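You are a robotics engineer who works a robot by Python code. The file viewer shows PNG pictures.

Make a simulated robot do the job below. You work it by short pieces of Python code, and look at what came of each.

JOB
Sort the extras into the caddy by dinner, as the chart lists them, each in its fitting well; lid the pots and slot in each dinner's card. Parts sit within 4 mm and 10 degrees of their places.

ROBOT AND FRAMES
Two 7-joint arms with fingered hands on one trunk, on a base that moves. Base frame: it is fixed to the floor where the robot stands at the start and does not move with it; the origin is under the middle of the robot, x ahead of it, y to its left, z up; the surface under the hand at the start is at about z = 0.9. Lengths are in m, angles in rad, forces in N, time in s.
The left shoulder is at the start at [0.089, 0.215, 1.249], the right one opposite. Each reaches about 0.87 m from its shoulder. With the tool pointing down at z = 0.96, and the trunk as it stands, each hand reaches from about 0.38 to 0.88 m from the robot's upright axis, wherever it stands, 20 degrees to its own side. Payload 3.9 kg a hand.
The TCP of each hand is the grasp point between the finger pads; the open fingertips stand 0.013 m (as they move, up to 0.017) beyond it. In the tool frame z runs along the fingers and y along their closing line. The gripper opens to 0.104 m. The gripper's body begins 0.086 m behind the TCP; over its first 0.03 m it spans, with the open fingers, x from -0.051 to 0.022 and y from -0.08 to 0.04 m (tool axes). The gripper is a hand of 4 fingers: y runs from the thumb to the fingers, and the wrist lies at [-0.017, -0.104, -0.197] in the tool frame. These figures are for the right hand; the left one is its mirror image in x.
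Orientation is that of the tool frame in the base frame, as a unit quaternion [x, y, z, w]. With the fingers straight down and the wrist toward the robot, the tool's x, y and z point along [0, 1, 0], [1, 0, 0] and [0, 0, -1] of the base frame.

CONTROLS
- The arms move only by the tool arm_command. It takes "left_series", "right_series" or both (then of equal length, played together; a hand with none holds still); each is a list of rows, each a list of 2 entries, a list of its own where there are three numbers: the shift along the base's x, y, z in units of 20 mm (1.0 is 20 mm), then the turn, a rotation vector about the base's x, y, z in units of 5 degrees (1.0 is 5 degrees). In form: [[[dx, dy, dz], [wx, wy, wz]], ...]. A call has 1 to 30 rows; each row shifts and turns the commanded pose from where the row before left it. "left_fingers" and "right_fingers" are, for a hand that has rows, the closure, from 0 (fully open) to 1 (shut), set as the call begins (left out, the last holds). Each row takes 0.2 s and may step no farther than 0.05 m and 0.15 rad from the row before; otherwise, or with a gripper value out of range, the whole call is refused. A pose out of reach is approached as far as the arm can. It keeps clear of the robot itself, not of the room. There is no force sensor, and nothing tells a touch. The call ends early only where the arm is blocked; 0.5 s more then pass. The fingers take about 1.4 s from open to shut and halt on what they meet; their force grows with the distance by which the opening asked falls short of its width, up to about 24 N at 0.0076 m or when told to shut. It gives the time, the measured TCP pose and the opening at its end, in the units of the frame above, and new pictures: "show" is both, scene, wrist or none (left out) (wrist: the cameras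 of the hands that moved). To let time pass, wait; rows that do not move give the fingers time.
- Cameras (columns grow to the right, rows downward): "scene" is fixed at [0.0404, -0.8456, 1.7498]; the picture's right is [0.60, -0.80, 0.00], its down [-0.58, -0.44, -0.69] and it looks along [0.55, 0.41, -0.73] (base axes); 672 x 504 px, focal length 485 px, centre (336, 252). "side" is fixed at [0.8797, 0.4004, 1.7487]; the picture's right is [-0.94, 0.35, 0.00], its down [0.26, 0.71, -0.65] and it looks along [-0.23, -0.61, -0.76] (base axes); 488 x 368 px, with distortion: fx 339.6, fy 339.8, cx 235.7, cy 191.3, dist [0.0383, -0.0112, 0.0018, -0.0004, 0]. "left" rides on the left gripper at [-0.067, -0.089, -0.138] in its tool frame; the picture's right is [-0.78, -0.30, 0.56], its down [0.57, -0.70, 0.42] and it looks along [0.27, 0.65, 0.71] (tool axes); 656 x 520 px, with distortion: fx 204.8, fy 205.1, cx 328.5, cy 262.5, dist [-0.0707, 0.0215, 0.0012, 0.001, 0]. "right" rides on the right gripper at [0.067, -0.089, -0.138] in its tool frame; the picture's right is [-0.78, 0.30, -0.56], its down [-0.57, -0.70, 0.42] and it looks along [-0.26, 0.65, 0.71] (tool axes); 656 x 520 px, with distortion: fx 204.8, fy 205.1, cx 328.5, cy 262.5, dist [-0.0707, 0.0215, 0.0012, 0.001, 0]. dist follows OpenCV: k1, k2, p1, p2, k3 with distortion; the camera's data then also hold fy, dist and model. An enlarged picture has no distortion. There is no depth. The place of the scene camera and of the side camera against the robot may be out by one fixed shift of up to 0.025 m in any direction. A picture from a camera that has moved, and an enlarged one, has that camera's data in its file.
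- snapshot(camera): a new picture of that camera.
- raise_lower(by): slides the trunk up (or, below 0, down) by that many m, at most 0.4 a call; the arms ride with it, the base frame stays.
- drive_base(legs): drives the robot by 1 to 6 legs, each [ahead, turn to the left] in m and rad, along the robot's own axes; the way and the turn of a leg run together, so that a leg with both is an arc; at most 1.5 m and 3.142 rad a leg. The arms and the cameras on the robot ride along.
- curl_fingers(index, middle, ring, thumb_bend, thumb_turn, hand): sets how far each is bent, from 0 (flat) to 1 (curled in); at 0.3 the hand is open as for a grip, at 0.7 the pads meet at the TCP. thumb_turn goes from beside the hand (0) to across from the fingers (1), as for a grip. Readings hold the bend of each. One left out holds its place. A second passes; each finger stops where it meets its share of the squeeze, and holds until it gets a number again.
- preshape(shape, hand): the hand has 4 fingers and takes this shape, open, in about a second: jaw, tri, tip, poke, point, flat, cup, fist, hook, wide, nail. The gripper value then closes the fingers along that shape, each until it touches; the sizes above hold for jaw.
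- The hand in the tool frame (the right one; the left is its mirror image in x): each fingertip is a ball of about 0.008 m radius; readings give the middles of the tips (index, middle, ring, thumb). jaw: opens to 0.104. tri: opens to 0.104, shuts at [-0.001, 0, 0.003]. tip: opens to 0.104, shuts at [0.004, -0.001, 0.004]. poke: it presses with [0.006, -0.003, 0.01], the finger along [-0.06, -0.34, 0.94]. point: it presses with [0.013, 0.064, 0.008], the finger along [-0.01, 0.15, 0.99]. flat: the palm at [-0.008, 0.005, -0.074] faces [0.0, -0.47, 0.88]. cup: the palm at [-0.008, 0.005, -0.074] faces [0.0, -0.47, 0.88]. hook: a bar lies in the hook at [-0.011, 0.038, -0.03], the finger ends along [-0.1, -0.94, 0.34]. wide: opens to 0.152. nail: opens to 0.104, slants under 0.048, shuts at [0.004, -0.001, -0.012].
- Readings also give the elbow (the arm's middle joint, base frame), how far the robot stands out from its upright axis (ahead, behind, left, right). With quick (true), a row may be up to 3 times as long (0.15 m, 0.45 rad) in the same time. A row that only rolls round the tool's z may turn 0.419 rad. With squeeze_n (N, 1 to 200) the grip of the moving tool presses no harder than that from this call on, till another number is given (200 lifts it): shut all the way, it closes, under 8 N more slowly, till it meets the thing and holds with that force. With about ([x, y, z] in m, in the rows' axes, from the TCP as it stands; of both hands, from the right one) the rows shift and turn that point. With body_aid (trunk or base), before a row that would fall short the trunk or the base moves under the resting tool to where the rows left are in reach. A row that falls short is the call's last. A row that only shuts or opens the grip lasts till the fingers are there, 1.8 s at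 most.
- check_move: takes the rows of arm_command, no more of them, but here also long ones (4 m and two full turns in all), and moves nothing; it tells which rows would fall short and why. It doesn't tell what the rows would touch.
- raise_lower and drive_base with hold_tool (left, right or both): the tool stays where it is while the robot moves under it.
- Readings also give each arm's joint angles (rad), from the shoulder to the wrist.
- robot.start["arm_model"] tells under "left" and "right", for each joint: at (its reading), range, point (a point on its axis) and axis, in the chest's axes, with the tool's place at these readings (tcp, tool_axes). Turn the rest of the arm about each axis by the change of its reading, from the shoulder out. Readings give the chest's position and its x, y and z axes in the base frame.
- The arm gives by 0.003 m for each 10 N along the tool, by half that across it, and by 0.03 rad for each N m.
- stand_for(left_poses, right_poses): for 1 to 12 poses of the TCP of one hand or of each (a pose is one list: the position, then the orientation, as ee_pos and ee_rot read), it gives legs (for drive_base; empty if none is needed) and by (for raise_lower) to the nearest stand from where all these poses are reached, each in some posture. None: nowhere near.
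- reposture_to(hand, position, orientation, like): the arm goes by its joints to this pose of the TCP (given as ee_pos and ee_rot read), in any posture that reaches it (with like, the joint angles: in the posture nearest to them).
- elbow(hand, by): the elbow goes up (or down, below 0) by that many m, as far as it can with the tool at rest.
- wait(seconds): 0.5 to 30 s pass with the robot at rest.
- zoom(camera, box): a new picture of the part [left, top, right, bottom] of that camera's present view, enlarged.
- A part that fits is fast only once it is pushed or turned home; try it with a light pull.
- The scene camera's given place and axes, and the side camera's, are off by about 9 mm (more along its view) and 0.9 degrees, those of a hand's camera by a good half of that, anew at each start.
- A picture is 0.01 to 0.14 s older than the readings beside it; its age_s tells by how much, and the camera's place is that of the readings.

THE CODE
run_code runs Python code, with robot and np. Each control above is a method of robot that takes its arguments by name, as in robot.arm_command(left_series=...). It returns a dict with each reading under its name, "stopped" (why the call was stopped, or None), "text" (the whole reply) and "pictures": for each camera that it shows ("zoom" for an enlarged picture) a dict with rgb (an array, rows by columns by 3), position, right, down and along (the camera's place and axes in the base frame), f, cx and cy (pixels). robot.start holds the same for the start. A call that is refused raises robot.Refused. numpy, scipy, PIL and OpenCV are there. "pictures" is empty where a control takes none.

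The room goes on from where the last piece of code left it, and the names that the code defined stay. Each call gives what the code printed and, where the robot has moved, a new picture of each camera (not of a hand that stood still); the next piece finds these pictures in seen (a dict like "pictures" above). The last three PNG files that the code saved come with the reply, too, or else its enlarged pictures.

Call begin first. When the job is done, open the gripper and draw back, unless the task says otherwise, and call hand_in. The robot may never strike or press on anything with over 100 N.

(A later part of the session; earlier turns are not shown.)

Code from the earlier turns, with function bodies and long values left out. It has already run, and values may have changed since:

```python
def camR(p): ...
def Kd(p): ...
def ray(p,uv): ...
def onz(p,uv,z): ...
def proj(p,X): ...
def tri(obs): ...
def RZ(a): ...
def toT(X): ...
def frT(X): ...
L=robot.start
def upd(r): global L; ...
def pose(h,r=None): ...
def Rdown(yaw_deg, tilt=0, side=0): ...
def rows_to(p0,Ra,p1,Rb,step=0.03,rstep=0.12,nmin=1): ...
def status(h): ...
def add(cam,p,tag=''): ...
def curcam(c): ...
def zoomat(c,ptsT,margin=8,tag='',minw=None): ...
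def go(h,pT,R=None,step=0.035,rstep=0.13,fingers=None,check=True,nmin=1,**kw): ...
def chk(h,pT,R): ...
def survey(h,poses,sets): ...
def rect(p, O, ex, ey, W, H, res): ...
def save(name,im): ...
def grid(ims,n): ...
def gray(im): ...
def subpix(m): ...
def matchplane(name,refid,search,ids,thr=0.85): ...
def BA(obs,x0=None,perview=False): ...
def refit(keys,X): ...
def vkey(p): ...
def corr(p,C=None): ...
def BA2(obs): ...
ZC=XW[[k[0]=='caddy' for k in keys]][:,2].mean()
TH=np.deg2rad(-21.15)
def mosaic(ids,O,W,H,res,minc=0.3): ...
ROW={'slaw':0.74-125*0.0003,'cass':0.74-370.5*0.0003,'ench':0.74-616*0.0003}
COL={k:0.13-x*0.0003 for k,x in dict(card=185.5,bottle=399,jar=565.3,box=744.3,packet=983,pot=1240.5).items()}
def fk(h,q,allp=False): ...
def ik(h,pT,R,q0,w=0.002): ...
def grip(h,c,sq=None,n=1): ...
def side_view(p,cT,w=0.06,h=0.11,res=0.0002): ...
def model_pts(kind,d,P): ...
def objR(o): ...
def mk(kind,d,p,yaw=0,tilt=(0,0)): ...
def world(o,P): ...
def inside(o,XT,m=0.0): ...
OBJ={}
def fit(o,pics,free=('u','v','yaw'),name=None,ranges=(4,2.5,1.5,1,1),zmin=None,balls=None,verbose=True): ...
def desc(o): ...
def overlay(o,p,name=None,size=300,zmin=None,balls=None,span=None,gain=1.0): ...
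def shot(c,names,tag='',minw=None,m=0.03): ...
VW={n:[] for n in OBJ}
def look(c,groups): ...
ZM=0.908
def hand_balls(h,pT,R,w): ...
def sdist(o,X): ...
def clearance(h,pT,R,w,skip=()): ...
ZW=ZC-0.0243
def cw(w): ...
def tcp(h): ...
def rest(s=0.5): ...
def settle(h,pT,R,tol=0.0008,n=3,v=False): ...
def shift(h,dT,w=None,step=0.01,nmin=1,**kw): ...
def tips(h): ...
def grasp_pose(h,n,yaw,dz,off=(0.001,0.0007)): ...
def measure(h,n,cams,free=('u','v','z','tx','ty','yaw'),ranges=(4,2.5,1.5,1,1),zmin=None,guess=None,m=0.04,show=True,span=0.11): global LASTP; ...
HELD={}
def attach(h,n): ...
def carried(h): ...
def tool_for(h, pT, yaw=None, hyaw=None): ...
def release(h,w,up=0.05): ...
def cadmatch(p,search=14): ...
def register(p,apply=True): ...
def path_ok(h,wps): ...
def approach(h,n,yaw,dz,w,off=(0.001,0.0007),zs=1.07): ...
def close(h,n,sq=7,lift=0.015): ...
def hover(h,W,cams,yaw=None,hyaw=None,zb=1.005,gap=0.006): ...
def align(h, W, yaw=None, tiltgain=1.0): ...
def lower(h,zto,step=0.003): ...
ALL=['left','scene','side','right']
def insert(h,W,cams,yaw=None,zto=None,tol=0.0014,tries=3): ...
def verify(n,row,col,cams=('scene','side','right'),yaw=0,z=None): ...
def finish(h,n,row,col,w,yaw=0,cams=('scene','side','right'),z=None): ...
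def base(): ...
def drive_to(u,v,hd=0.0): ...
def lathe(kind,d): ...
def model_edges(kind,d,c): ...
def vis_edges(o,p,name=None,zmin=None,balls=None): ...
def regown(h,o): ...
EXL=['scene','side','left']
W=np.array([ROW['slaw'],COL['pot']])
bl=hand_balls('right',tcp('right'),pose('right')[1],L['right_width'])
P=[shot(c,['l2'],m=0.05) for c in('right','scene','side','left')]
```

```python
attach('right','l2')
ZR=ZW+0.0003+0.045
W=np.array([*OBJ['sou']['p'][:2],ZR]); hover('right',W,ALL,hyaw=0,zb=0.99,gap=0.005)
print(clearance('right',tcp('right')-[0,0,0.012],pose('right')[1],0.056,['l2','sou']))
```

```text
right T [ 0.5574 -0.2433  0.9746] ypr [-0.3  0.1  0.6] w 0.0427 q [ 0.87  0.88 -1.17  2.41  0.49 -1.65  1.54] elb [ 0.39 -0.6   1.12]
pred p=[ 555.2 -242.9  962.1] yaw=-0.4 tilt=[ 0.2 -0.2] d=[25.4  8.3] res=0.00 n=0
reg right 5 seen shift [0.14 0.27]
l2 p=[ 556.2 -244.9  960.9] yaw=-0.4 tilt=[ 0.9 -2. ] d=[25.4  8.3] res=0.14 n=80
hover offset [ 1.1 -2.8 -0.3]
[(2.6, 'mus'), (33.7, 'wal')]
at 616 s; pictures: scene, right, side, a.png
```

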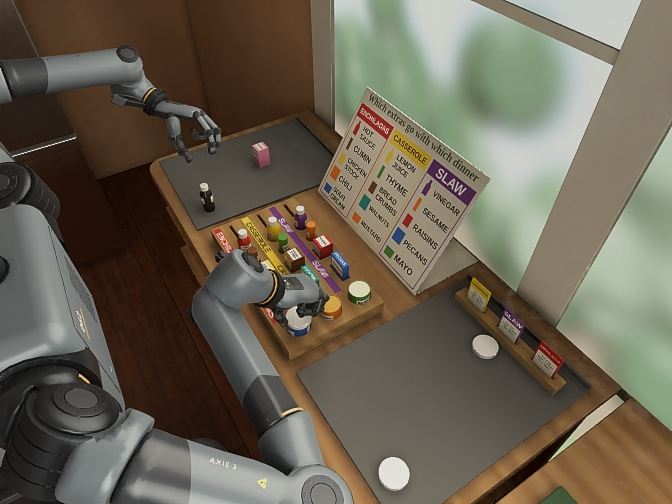

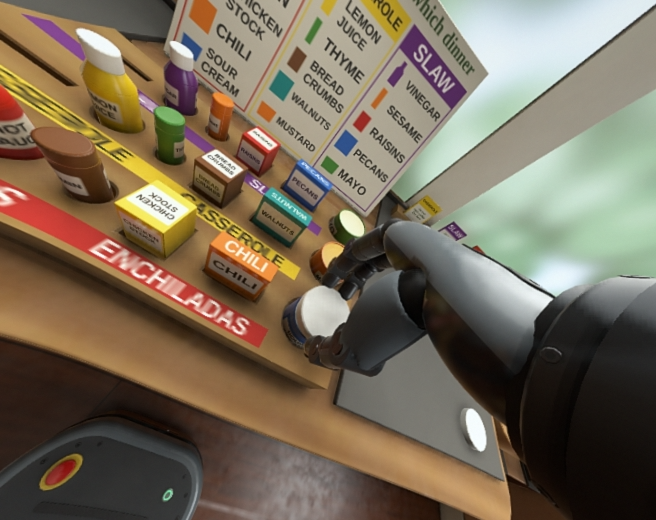

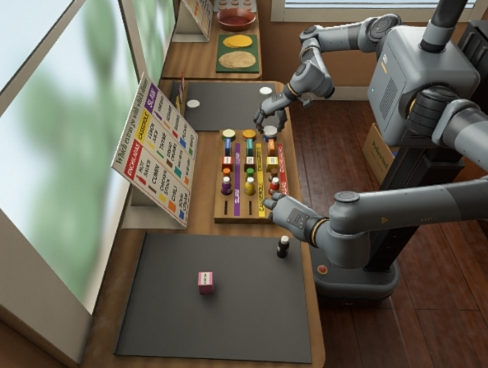

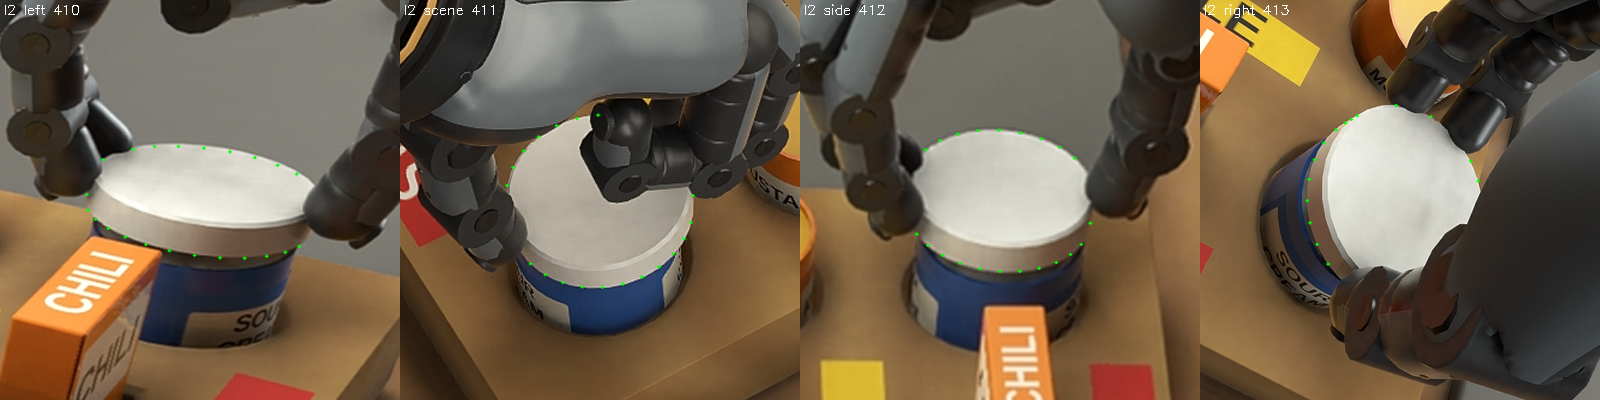

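```python
_me3=model_edges
def model_edges(kind,d,c):
    if kind!='lid': return _me3(kind,d,c)
    az=np.arctan2(c[1],c[0]); P=[];T=[]
    for k,s,ans in((0,0,np.linspace(-1.45,1.45,36)),(0,1,np.pi+np.linspace(-1.45,1.45,36))):
        for an in ans+az: P.append([k,s,an]); T.append([-np.sin(an),np.cos(an),0])
    return np.array(P),np.array(T)
bl=hand_balls('right',tcp('right'),pose('right')[1],L['right_width'])
o=fit(OBJ['l2'],LASTP,('u','v','z','tx','ty','d0','d1'),'l2',ranges=(1.5,1,0.7),balls=bl)
OBJ['l2']=fit(OBJ['l2'],LASTP,('u','v','z','tx','ty'),'l2',ranges=(1.5,1,0.7),balls=bl); attach('right','l2')
def centre(h,W,cams,tol=0.0007,ttol=1.0,tries=5,yaw=None):
    n=HELD[h][0]
    for i in range(tries):
        o=OBJ[n]; e=np.hypot(*(o['p'][:2]-W[:2])); t=np.rad2deg(np.linalg.norm(o['tilt'])); ey=0 if yaw is None else abs(np.rad2deg(o['yaw'])-yaw)
        if e<tol and t<ttol and ey<0.8: return True
        align(h,W,yaw); regown(h,OBJ[n]); OBJ[n]=measure(h,n,cams,ranges=(2.5,1.5,1,0.7),span=0.09); attach(h,n); print('offset',((OBJ[n]['p']-W)*1000).round(1),L[h+'_width'])
    return False
print(centre('right',W,ALL))
```

```text
l2 p=[ 556.1 -244.9  961. ] yaw=-0.4 tilt=[ 0.9 -1.6] d=[25.5  8.1] res=0.12 n=200
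l2 p=[ 556.1 -244.9  960.9] yaw=-0.4 tilt=[ 1.  -1.7] d=[25.4  8.3] res=0.16 n=205
reg right 8 seen shift [-1.6  -0.06]
l2 p=[ 554.5 -241.7  960.6] yaw=-0.4 tilt=[-0.5 -0.3] d=[25.4  8.3] res=0.14 n=208
offset [-0.6  0.4  4.4] 0.0427
True
at 617 s; pictures: scene, right, side, a.png
```

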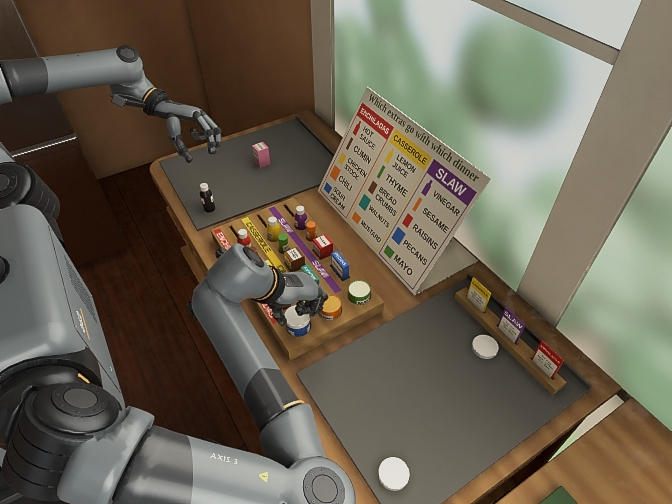

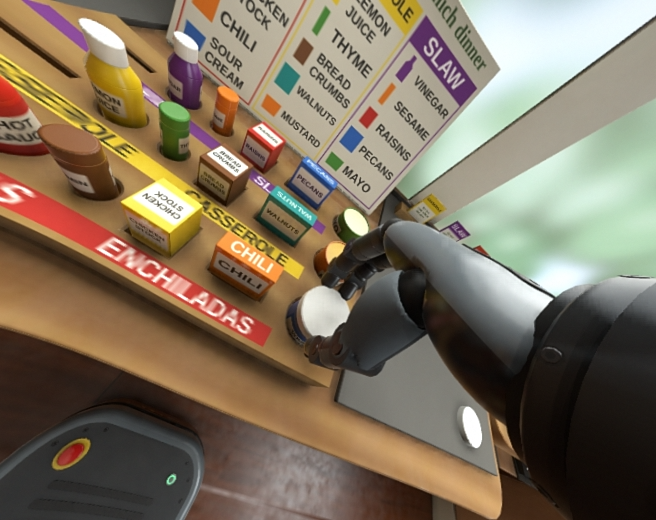

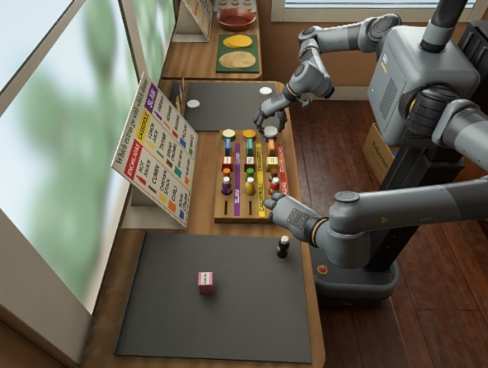

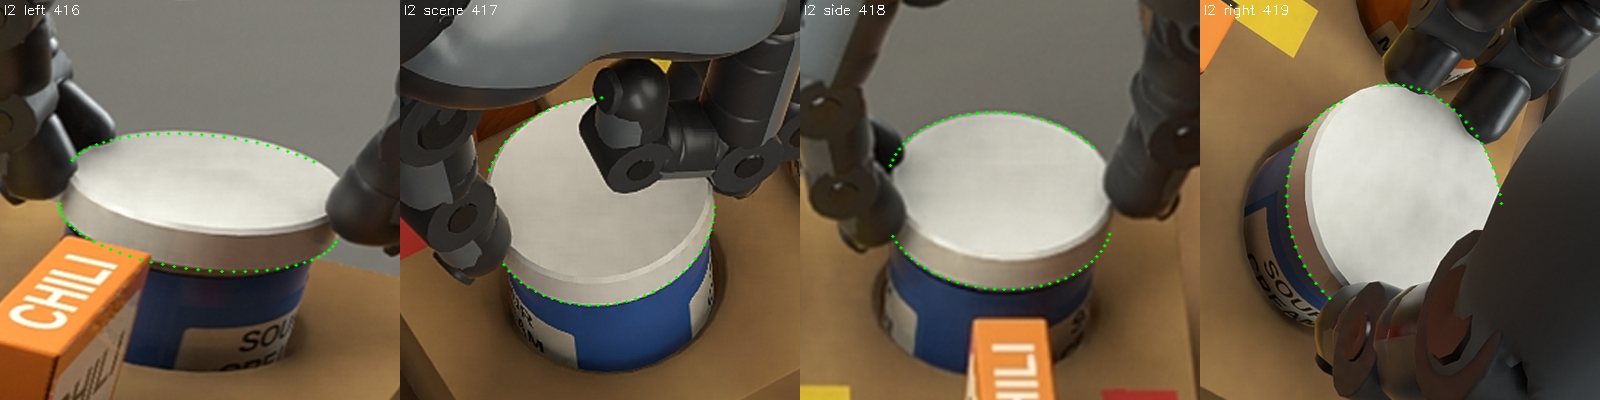

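```python
def lidm(n,W,h='right',cams=('scene','side','left'),guess=None):
    o=measure(h,n,cams,free=('u','v','z','tx','ty'),ranges=(3,2,1,0.7),span=0.09,guess=guess); OBJ[n]=o
    print('   lid vs rim',((o['p']-W)*1000).round(1),'tcp z',round(tcp('right')[2]*1000,1)); return o
for d in(0.006,0.003):
    shift('right',[0,0,-d],step=0.002); rest(); carried('right'); lidm('l2',W); attach('right','l2'); print(tips('right'))
```

```text
l2 p=[ 555.  -242.5  954.9] yaw=-0.4 tilt=[-0.4  0.1] d=[25.4  8.3] res=0.13 n=155
   lid vs rim [-0.1 -0.5 -1.4] tcp z 969.3
[[8.3, 27.2, 3.6], [-11.3, 27.6, 4.4], [-30.1, -5.4, -63.5], [0.5, -31.9, 3.7]]
l2 p=[ 554.8 -242.9  951.1] yaw=-0.4 tilt=[-0.3 -0.2] d=[25.4  8.3] res=0.14 n=153
   lid vs rim [-0.2 -0.9 -5.2] tcp z 965.2
[[8.3, 27.2, 3.6], [-11.3, 27.6, 4.4], [-30.1, -5.4, -63.5], [0.5, -31.9, 3.7]]
at 620 s; pictures: scene, right, side, a.png
```

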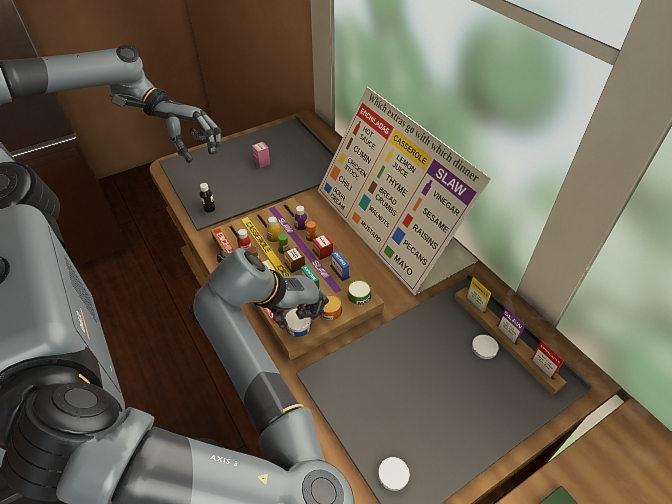

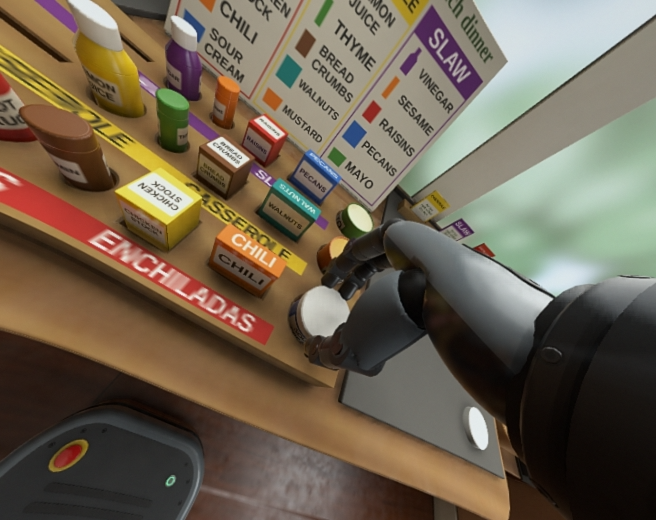

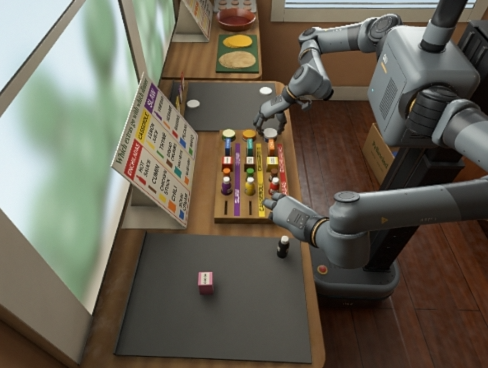

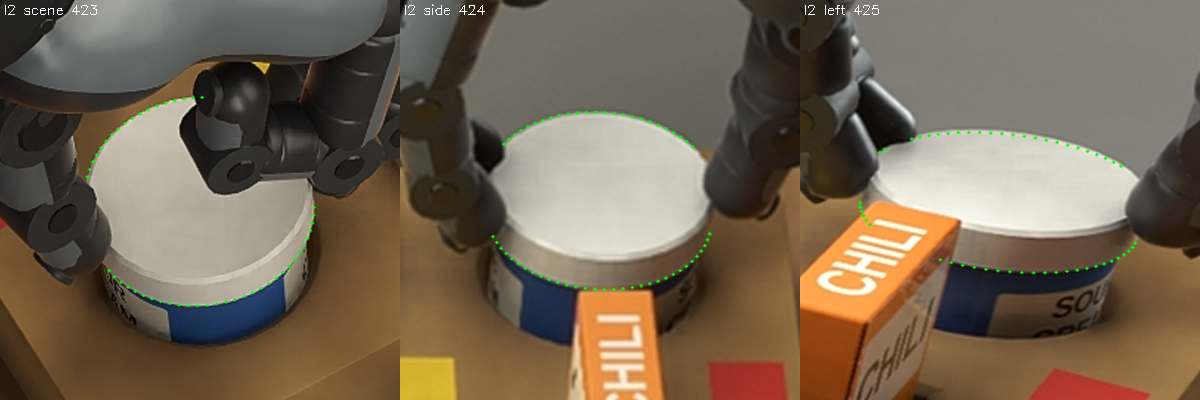

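```python
shift('right',[0,0,-0.003],step=0.0015); rest(); lidm('l2',W); attach('right','l2'); print(tips('right'))
```

```text
l2 p=[ 555.  -242.8  949.7] yaw=-0.4 tilt=[-0.3  0.2] d=[25.4  8.3] res=0.12 n=154
   lid vs rim [-0.  -0.8 -6.5] tcp z 962.3
[[8.3, 27.2, 3.6], [-11.3, 27.6, 4.4], [-30.1, -5.4, -63.5], [0.5, -31.9, 3.7]]
at 621 s; pictures: scene, side, a.png
```

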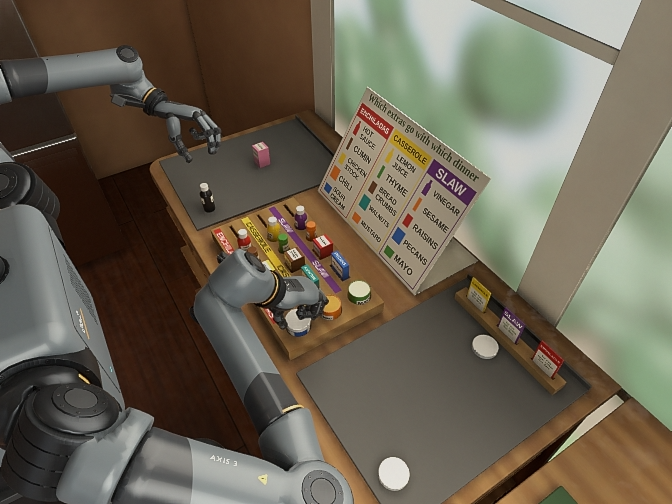

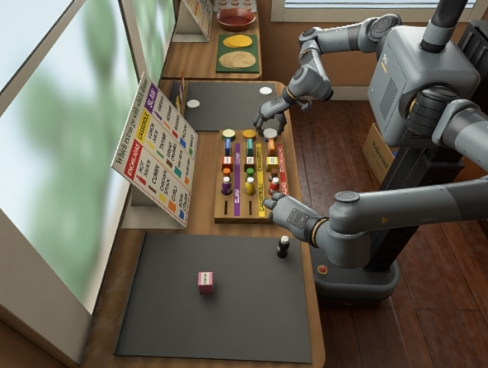

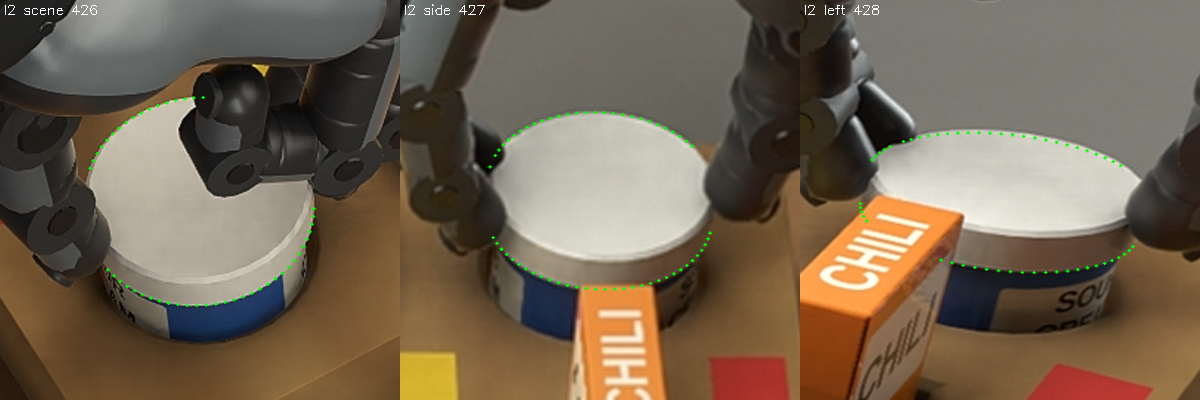

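```python
def press(n,W,depth=0.008,yaw=0):
    R=Rdown(yaw); ztop=OBJ[n]['p'][2]+0.009
    p=np.array([W[0],W[1],ztop+0.012+0.008])-(RZ(TH).T@R)@[-0.001,0.003,0]
    go('right',[p[0],p[1],max(tcp('right')[2],p[2])],R); grip('right',cw(0.012),sq=200,n=2); rest(); go('right',p,R,step=0.008); rest()
    z0=tcp('right')[2]; print('above',(tcp('right')-p).round(4),tips('right')); cmd=z0
    for d in(z0-(ztop+0.012),depth/2,depth/2):
        shift('right',[0,0,-d],step=0.002); rest(); cmd-=d; print('cmd',round(cmd*1000,1),'tcp',(tcp('right')*1000).round(1),tips('right'))
    rest(0.5)
release('right',0.053,up=0.03); lidm('l2',W,None)
press('l2',W); lidm('l2',W)
```

```text
open 0.0534
l2 p=[ 555.1 -243.   949.9] yaw=-0.4 tilt=[-0.5 -0.3] d=[25.4  8.3] res=0.14 n=204
   lid vs rim [-0.  -1.  -6.3] tcp z 992.7
above [-0.0005 -0.0009  0.0009] [[8.3, 14.1, 3.4], [-11.4, 13.1, 4.4], [-30.0, -7.7, -53.9], [0.0, -14.8, 3.4]]
cmd 970.9 tcp [ 551.6 -241.3  972.4] [[8.2, 13.7, 3.7], [-11.4, 13.1, 4.4], [-30.0, -7.7, -53.9], [0.0, -14.8, 3.4]]
cmd 966.9 tcp [ 551.7 -241.1  972. ] [[8.2, 13.7, 3.7], [-10.6, 14.6, 3.7], [-30.0, -7.7, -53.9], [-0.1, -16.1, 3.2]]
cmd 962.9 tcp [ 549.8 -240.8  971.8] [[8.2, 13.7, 3.7], [-11.1, 13.2, 4.3], [-30.0, -7.7, -53.9], [-0.2, -13.8, 3.2]]
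l2 p=[ 555.3 -242.1  949.8] yaw=-0.4 tilt=[-0.9 -1.2] d=[25.4  8.3] res=0.14 n=118
   lid vs rim [ 0.3 -0.1 -6.4] tcp z 971.7
at 634 s; pictures: scene, right, side, a.png
```

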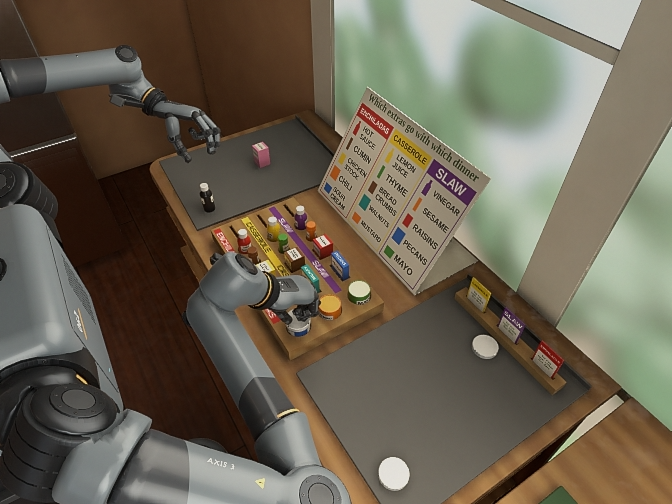

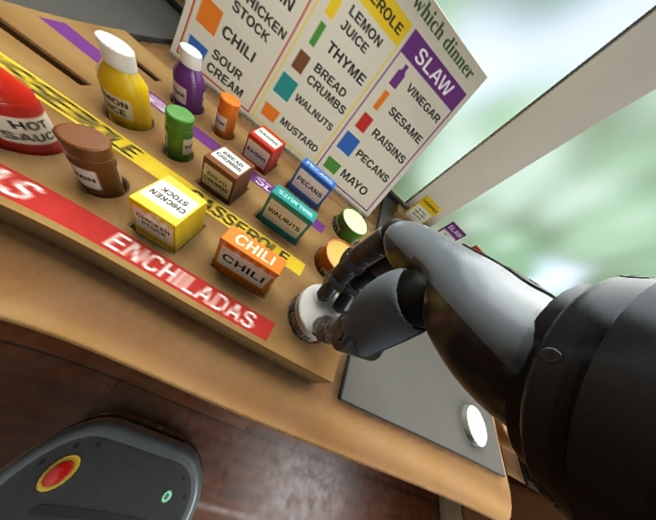

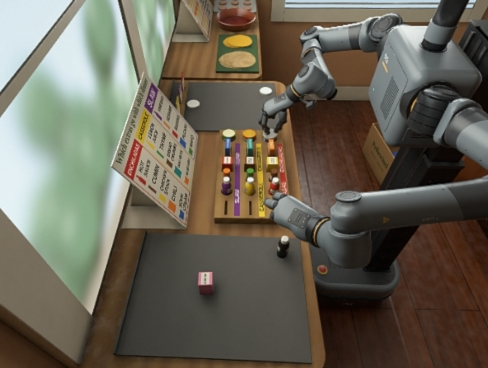

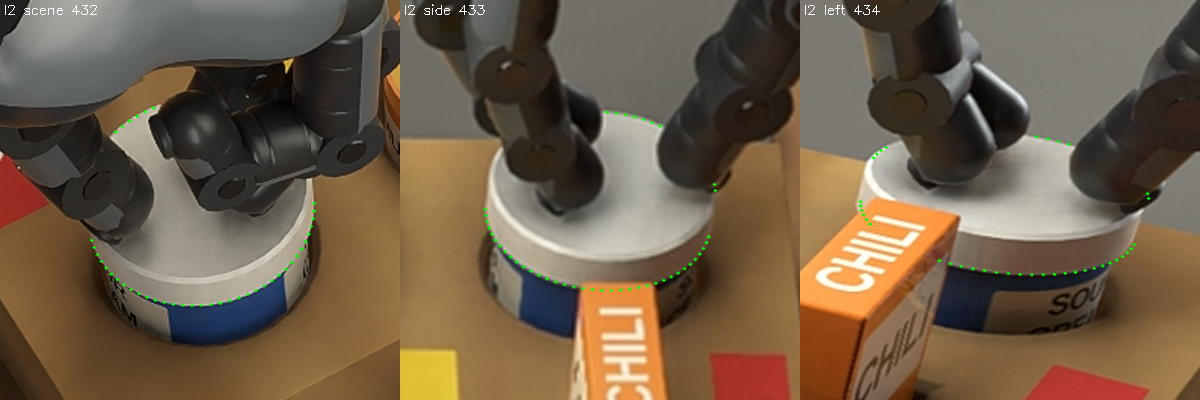

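```python
def potview(n):
    o=OBJ[n]; ims=[]
    for c in('scene','side'):
        p=shot(c,[o],m=0.04); im,ok=rect(corr(p),np.array([o['p'][0]-0.04*(1 if c=='scene' else -1),o['p'][1]+(-0.0227 if c=='scene' else 0.0227),0.985]),np.array([1. if c=='scene' else -1.,0,0]),np.array([0,0,-1.]),400,300,0.0002)
        for k in range(0,300,25): im[k,::5]=(0,255,0)
        ims.append(np.clip(im*1.4,0,255).astype(np.uint8))
    return ims
def pulltest(n,pot,W,yaw=0):
    R=Rdown(yaw); p=np.array([W[0],W[1],OBJ[n]['p'][2]+0.0105])-(RZ(TH).T@R)@[-0.001,-0.001,0]
    go('right',[p[0],p[1],p[2]+0.025],R,fingers=cw(0.057),squeeze_n=200,nmin=3); rest(); go('right',[p[0],p[1],p[2]+0.02],R); rest()
    e=p-tcp('right'); e[:2]*=0.5; shift('right',e,step=0.006); rest(); print('err',(p-tcp('right')).round(4))
    grip('right',1.0,sq=6); rest(0.8); print(L['right_width'],tips('right')); a=potview(pot); attach('right',n)
    shift('right',[0,0,0.005],step=0.002); rest(); b=potview(pot); carried('right'); lidm(n,W)
    save('b.png',grid(a+b,2))
    shift('right',[0,0,-0.0055],step=0.002); rest(); carried('right')
shift('right',[0,0,0.03],step=0.006); rest(); lidm('l2',W,None)
pulltest('l2','sou',W)
```

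```text
l2 p=[ 555.7 -241.7  949.7] yaw=-0.4 tilt=[1.  0.8] d=[25.4  8.3] res=0.14 n=160
   lid vs rim [ 0.6  0.4 -6.5] tcp z 993.0
err [-0.0006 -0.0008 -0.0009]
0.0444 [[9.6, 30.9, 3.3], [-10.6, 29.7, 4.0], [-30.0, -6.3, -63.2], [0.2, -31.7, 2.3]]
l2 p=[ 555.3 -242.   955.1] yaw=-0.4 tilt=[-1.5 -0.6] d=[25.4  8.3] res=0.12 n=156
   lid vs rim [ 0.2  0.1 -1.2] tcp z 966.0
at 645 s; pictures: scene, right, side, a.png, b.png
```

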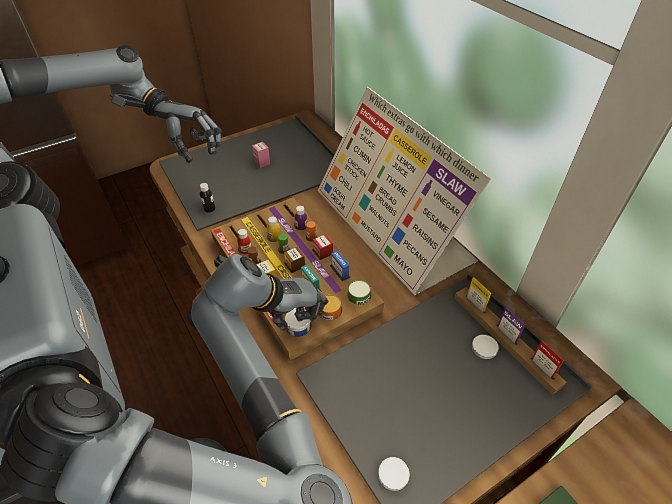

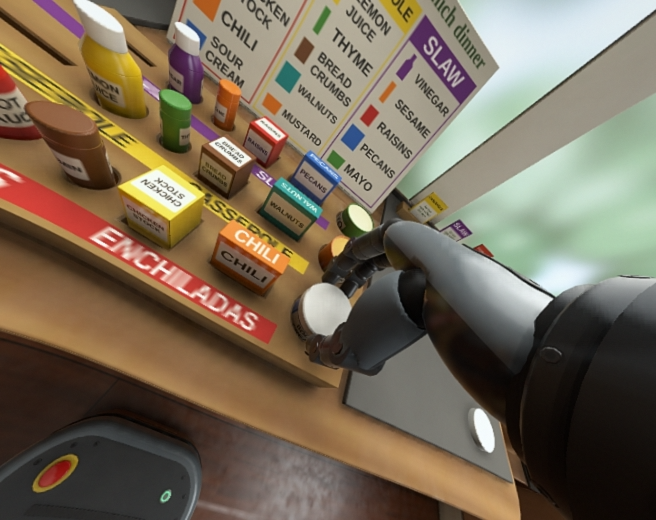

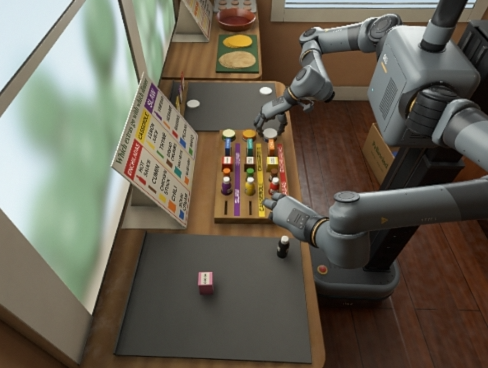

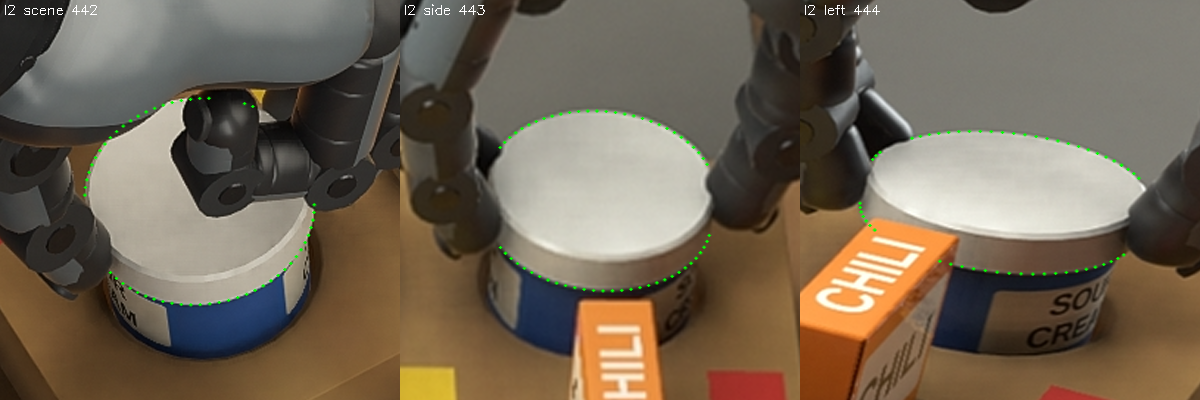

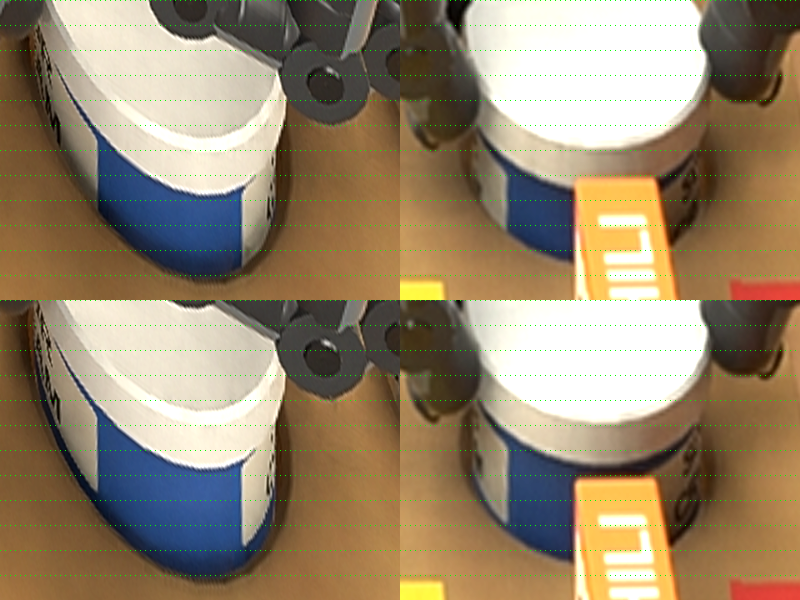

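```python
release('right',0.055,up=0.06); lidm('l2',W,None)
for pot in('mus','may'):
    print(pot,[(y,clearance('right',[*OBJ[pot]['p'][:2],0.961],Rdown(y),0.056,[pot])[0]) for y in(-60,-50,-40,-25,0,15,25,40,50,60)])
print([(y,clearance('right',[*OBJ['l1']['p'][:2],0.92],Rdown(y),0.062,['l1'])[0]) for y in(-90,-75,-60,-45,0,45,60,90)])
print(toT(onz(corr(VW['l1'][0]),[[0,0]],0.908)))
p=VW['l1'][0]; im,ok=rect(corr(p),np.array([0.91,-0.42,0.908]),np.array([0,-1.,0]),np.array([-1.,0,0]),500,500,0.0002)
for k in range(0,500,50): im[k,::5]=(0,255,0); im[::5,k]=(0,255,0)
save('b.png',np.clip(im*1.5,0,255).astype(np.uint8))
```

```text
open 0.0554
l2 p=[ 555.5 -241.3  949.8] yaw=-0.4 tilt=[-0.7 -0.6] d=[25.4  8.3] res=0.11 n=203
   lid vs rim [ 0.4  0.7 -6.4] tcp z 1021.7
mus [(-60, (7.9, 'wal')), (-50, (13.3, 'may')), (-40, (6.8, 'may')), (-25, (0.7, 'may')), (0, (1.7, 'may')), (15, (-0.1, 'may')), (25, (1.5, 'may')), (40, (8.5, 'may')), (50, (7.3, 'wal')), (60, (-1.5, 'wal'))]
may [(-60, (10.7, 'pec')), (-50, (18.6, 'pec')), (-40, (18.2, 'mus')), (-25, (9.8, 'mus')), (0, (3.7, 'mus')), (15, (6.3, 'mus')), (25, (10.4, 'mus')), (40, (14.5, 'pec')), (50, (5.7, 'pec')), (60, (-2.8, 'pec'))]
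[(-90, (24.4, 'cs')), (-75, (14.1, 'cs')), (-60, (2.1, 'cs')), (-45, (-9.0, 'cs')), (0, (-9.7, 'cs')), (45, (-1.3, 'cs')), (60, (-1.8, 'cs')), (90, (5.9, 'cs'))]
[[ 0.8305 -0.3238  0.908 ]]
at 649 s; pictures: scene, right, side, a.png, b.png
```

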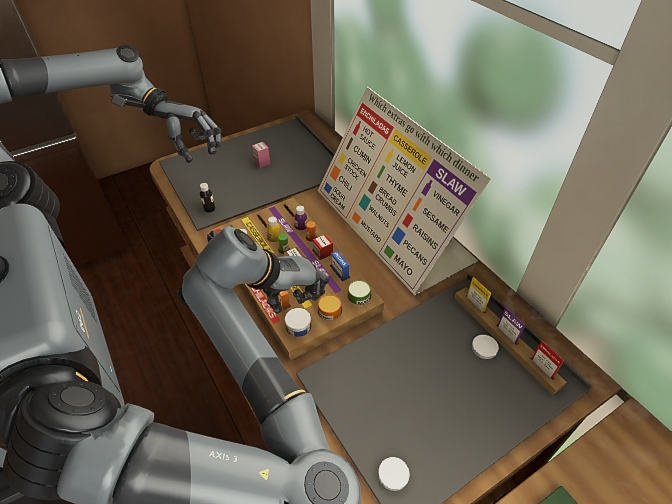

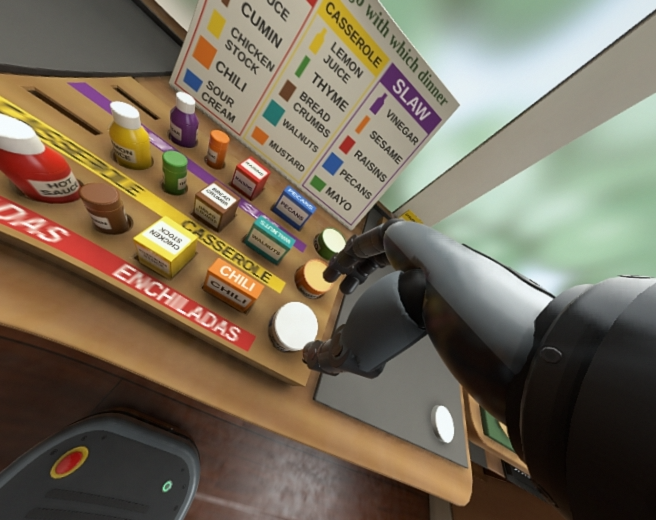

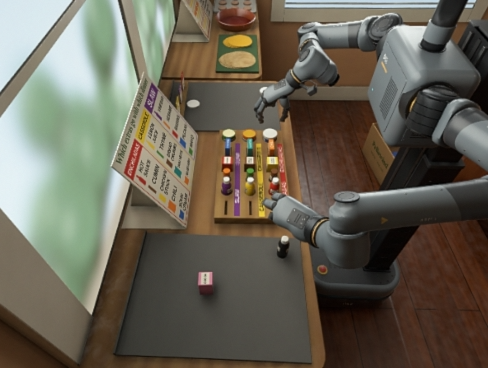

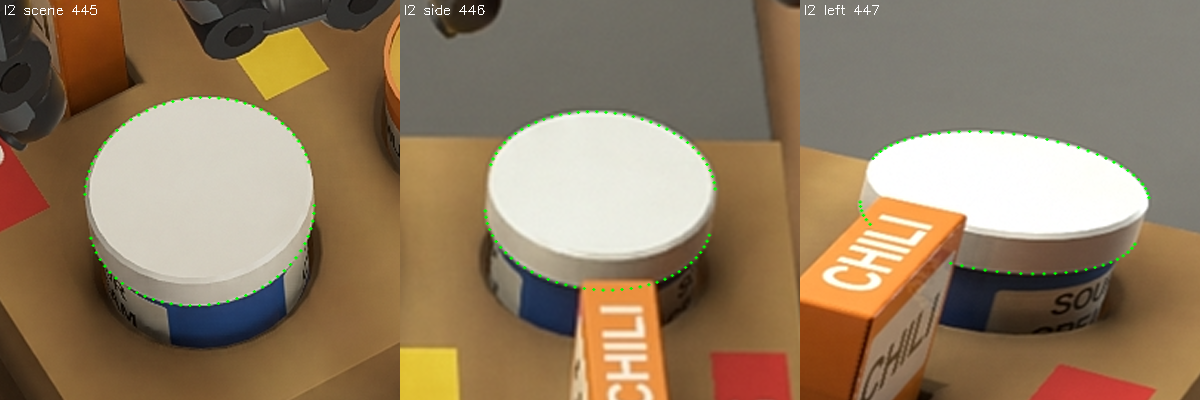

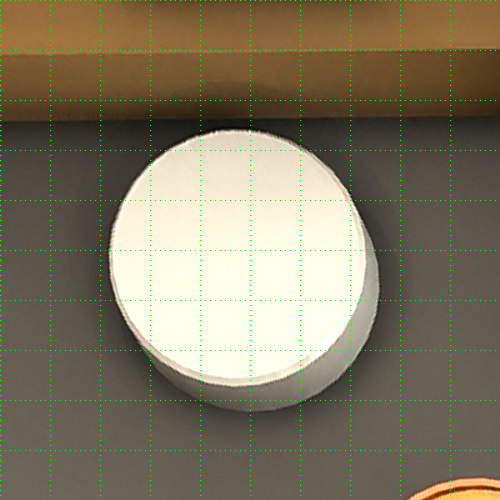

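```python
def picklid(n,yaw):
    approach('right',n,yaw,0.0083-0.0135,0.064,off=(0.001,0.0),zs=1.03)
    e=ZM+0.0115-tcp('right')[2]; shift('right',[0,0,e]); rest(); status('right')
    close('right',n,sq=7,lift=0.02)
OBJ['mus']=measure(None,'mus',['scene','side','left'],free=('u','v'),zmin=ZC+0.001,ranges=(1.5,1,0.7),show=False)
picklid('l3',0)
OBJ['mus']=measure(None,'mus',['scene','side'],free=('u','v'),zmin=ZC+0.001,ranges=(1.5,1,0.7),show=False)
OBJ['may']=measure(None,'may',['scene','side'],free=('u','v'),zmin=ZC+0.001,ranges=(1.5,1,0.7),show=False)
W=np.array([*OBJ['mus']['p'][:2],ZR]); hover('right',W,ALL,hyaw=0,zb=0.99,gap=0.005)
print(centre('right',W,ALL))
```

```text
mus p=[ 629.7 -241.2  911.5] yaw=0.0 tilt=[0. 0.] d=[ 1.  22.7  1.2 45. ] res=0.24 n=87
l3 clear [(228.5, 'l1'), (281.5, 'l2')]
grasp err [-0.1 -1.4  0.5] w 0.064
right T [ 0.5525 -0.5686  0.9211] ypr [-0.3 -0.2 -0.5] w 0.064 q [-0.15  0.32  0.19  2.3   0.39 -1.52  0.02] elb [ 0.15 -0.52  0.94]
closed 0.0424 [[9.3, 27.1, 3.5], [-10.8, 27.9, 4.5], [-30.3, -6.7, -56.8], [0.2, -32.4, 2.6]]
lifted 0.042
mus p=[ 629.8 -241.4  911.5] yaw=0.0 tilt=[0. 0.] d=[ 1.  22.7  1.2 45. ] res=0.23 n=67
may p=[ 702.1 -242.3  911.3] yaw=0.0 tilt=[0. 0.] d=[ 1.  22.7  1.2 45. ] res=0.09 n=65
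right T [ 0.6308 -0.2394  0.9749] ypr [ 0.1 -0.4 -0.3] w 0.0417 q [ 0.47  0.24 -0.69  2.05  0.02 -1.76  0.82] elb [ 0.33 -0.46  0.98]
pred p=[ 630.8 -242.4  961.6] yaw=0.3 tilt=[ 0.1 -0.1] d=[25.4  8.3] res=0.00 n=0
reg left 24 seen shift [-0.08  1.34]
reg right 10 seen shift [-0.43 -1.1 ]
l3 p=[ 628.2 -241.9  962.2] yaw=0.3 tilt=[ 0.6 -1.1] d=[25.4  8.3] res=0.13 n=202
hover offset [-1.6 -0.5  1. ]
reg right 11 seen shift [-0.56 -0.35]
l3 p=[ 629.6 -241.   962.2] yaw=0.3 tilt=[-0.4 -0.2] d=[25.4  8.3] res=0.14 n=196
offset [-0.2  0.4  6. ] 0.0417
True
at 668 s; pictures: scene, right, side, a.png
```

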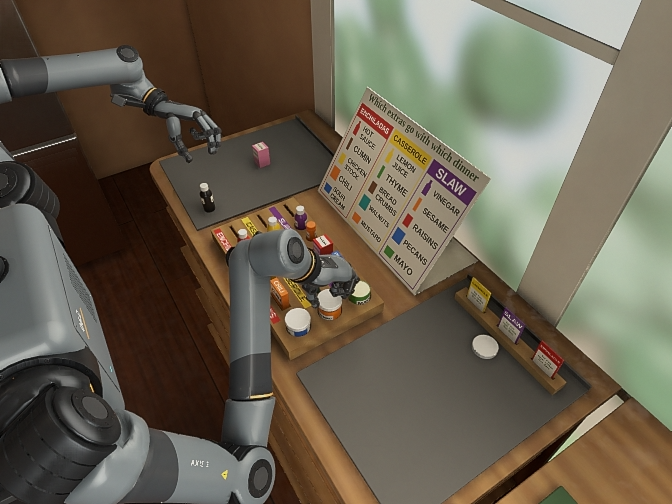

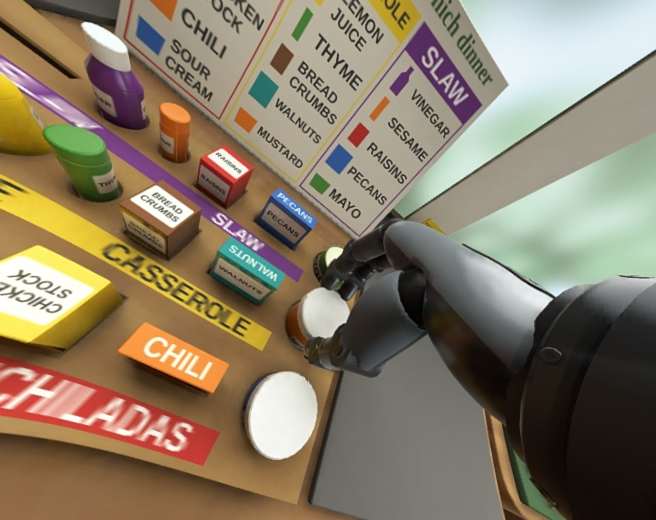

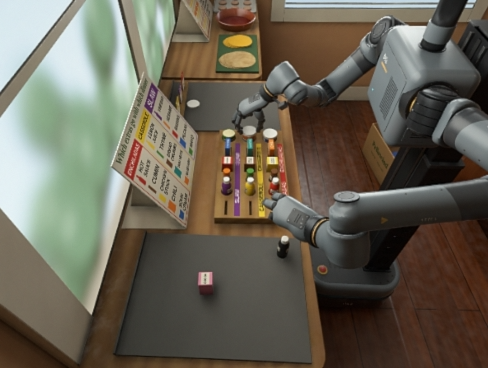

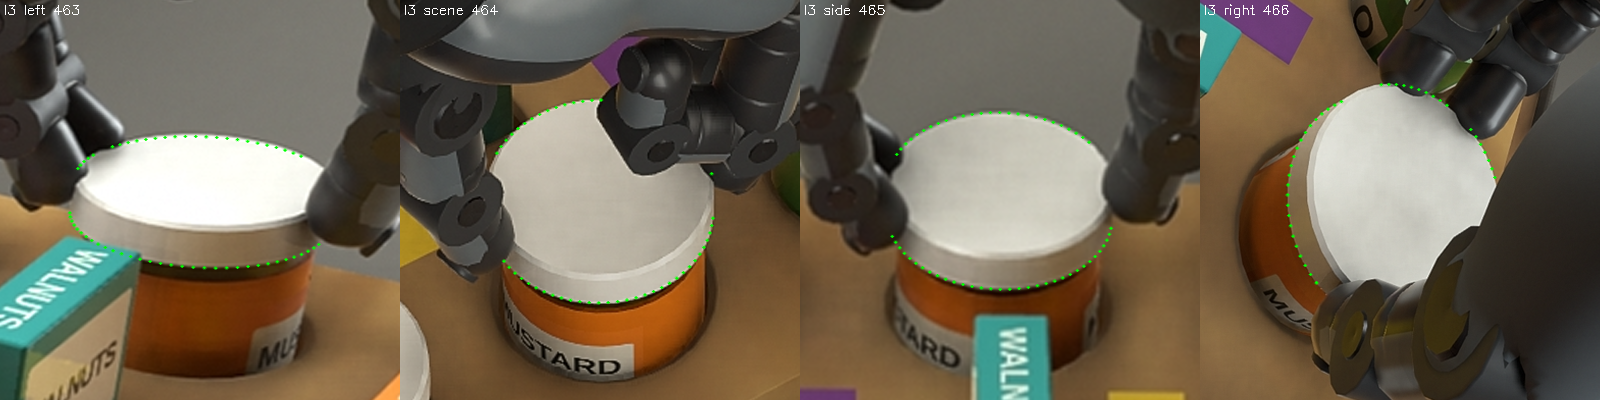

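```python
def setlid(n,W):
    d=OBJ[n]['p'][2]-W[2]
    shift('right',[0,0,-(d+0.003)],step=0.002); rest(); carried('right'); o=lidm(n,W); attach('right',n)
    if o['p'][2]-W[2]>-0.0015 or np.linalg.norm(o['tilt'])>0.04: raise RuntimeError('lid not over rim')
    shift('right',[0,0,-(o['p'][2]-W[2]+0.008)],step=0.0015); rest(); o=lidm(n,W,guess=dict(o,p=np.array([*o['p'][:2],W[2]-0.0064]))); attach('right',n)
    if o['p'][2]-W[2]>-0.0055: raise RuntimeError('lid not down')
setlid('l3',W)
release('right',0.053,up=0.03); lidm('l3',W,None)
press('l3',W,depth=0.007); shift('right',[0,0,0.03],step=0.006); rest(); lidm('l3',W,None)
pulltest('l3','mus',W)
release('right',0.054,up=0.07); lidm('l3',W,None)
```

```text
l3 p=[ 630.3 -241.3  951.8] yaw=0.3 tilt=[-0.3 -0.1] d=[25.4  8.3] res=0.13 n=147
   lid vs rim [ 0.5  0.2 -4.4] tcp z 965.3
l3 p=[ 630.6 -241.8  949.9] yaw=0.3 tilt=[-0.6 -0.4] d=[25.4  8.3] res=0.15 n=146
   lid vs rim [ 0.8 -0.4 -6.3] tcp z 962.2
open 0.0535
l3 p=[ 630.6 -242.1  949.9] yaw=0.3 tilt=[-0.8 -0.5] d=[25.4  8.3] res=0.14 n=196
   lid vs rim [ 0.8 -0.6 -6.3] tcp z 991.7
above [0.0006 0.0011 0.0012] [[7.8, 14.5, 4.5], [-11.5, 13.2, 3.8], [-30.2, -7.3, -53.9], [-0.3, -14.8, 3.4]]
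cmd 970.9 tcp [ 626.9 -238.8  973.1] [[7.8, 14.5, 4.5], [-11.5, 13.2, 3.8], [-30.2, -7.3, -53.9], [-0.3, -14.8, 3.4]]
cmd 967.4 tcp [ 626.4 -238.8  972.9] [[7.8, 14.5, 4.5], [-11.5, 13.2, 3.8], [-30.2, -7.3, -53.9], [-0.3, -14.8, 3.4]]
cmd 963.9 tcp [ 627.2 -238.7  971.6] [[7.6, 12.0, 4.9], [-11.5, 13.2, 3.8], [-30.2, -7.3, -53.9], [0.3, -15.2, 2.0]]
l3 p=[ 630.1 -241.8  949.7] yaw=0.3 tilt=[1.1 1. ] d=[25.4  8.3] res=0.18 n=158
   lid vs rim [ 0.3 -0.3 -6.6] tcp z 993.8
err [ 0.0008 -0.0013 -0.0001]
0.0434 [[8.7, 27.7, 4.0], [-10.5, 28.4, 4.1], [-29.6, -7.0, -61.5], [0.1, -30.7, 2.9]]
l3 p=[ 629.  -243.1  955.5] yaw=0.3 tilt=[ 0.1 -0.5] d=[25.4  8.3] res=0.16 n=154
   lid vs rim [-0.7 -1.7 -0.7] tcp z 963.9
open 0.0542
l3 p=[ 628.8 -242.9  950.2] yaw=0.3 tilt=[-0.7 -0.4] d=[25.4  8.3] res=0.12 n=203
   lid vs rim [-1.  -1.5 -6. ] tcp z 1031.5
at 700 s; pictures: scene, right, side, b.png, a.png
```

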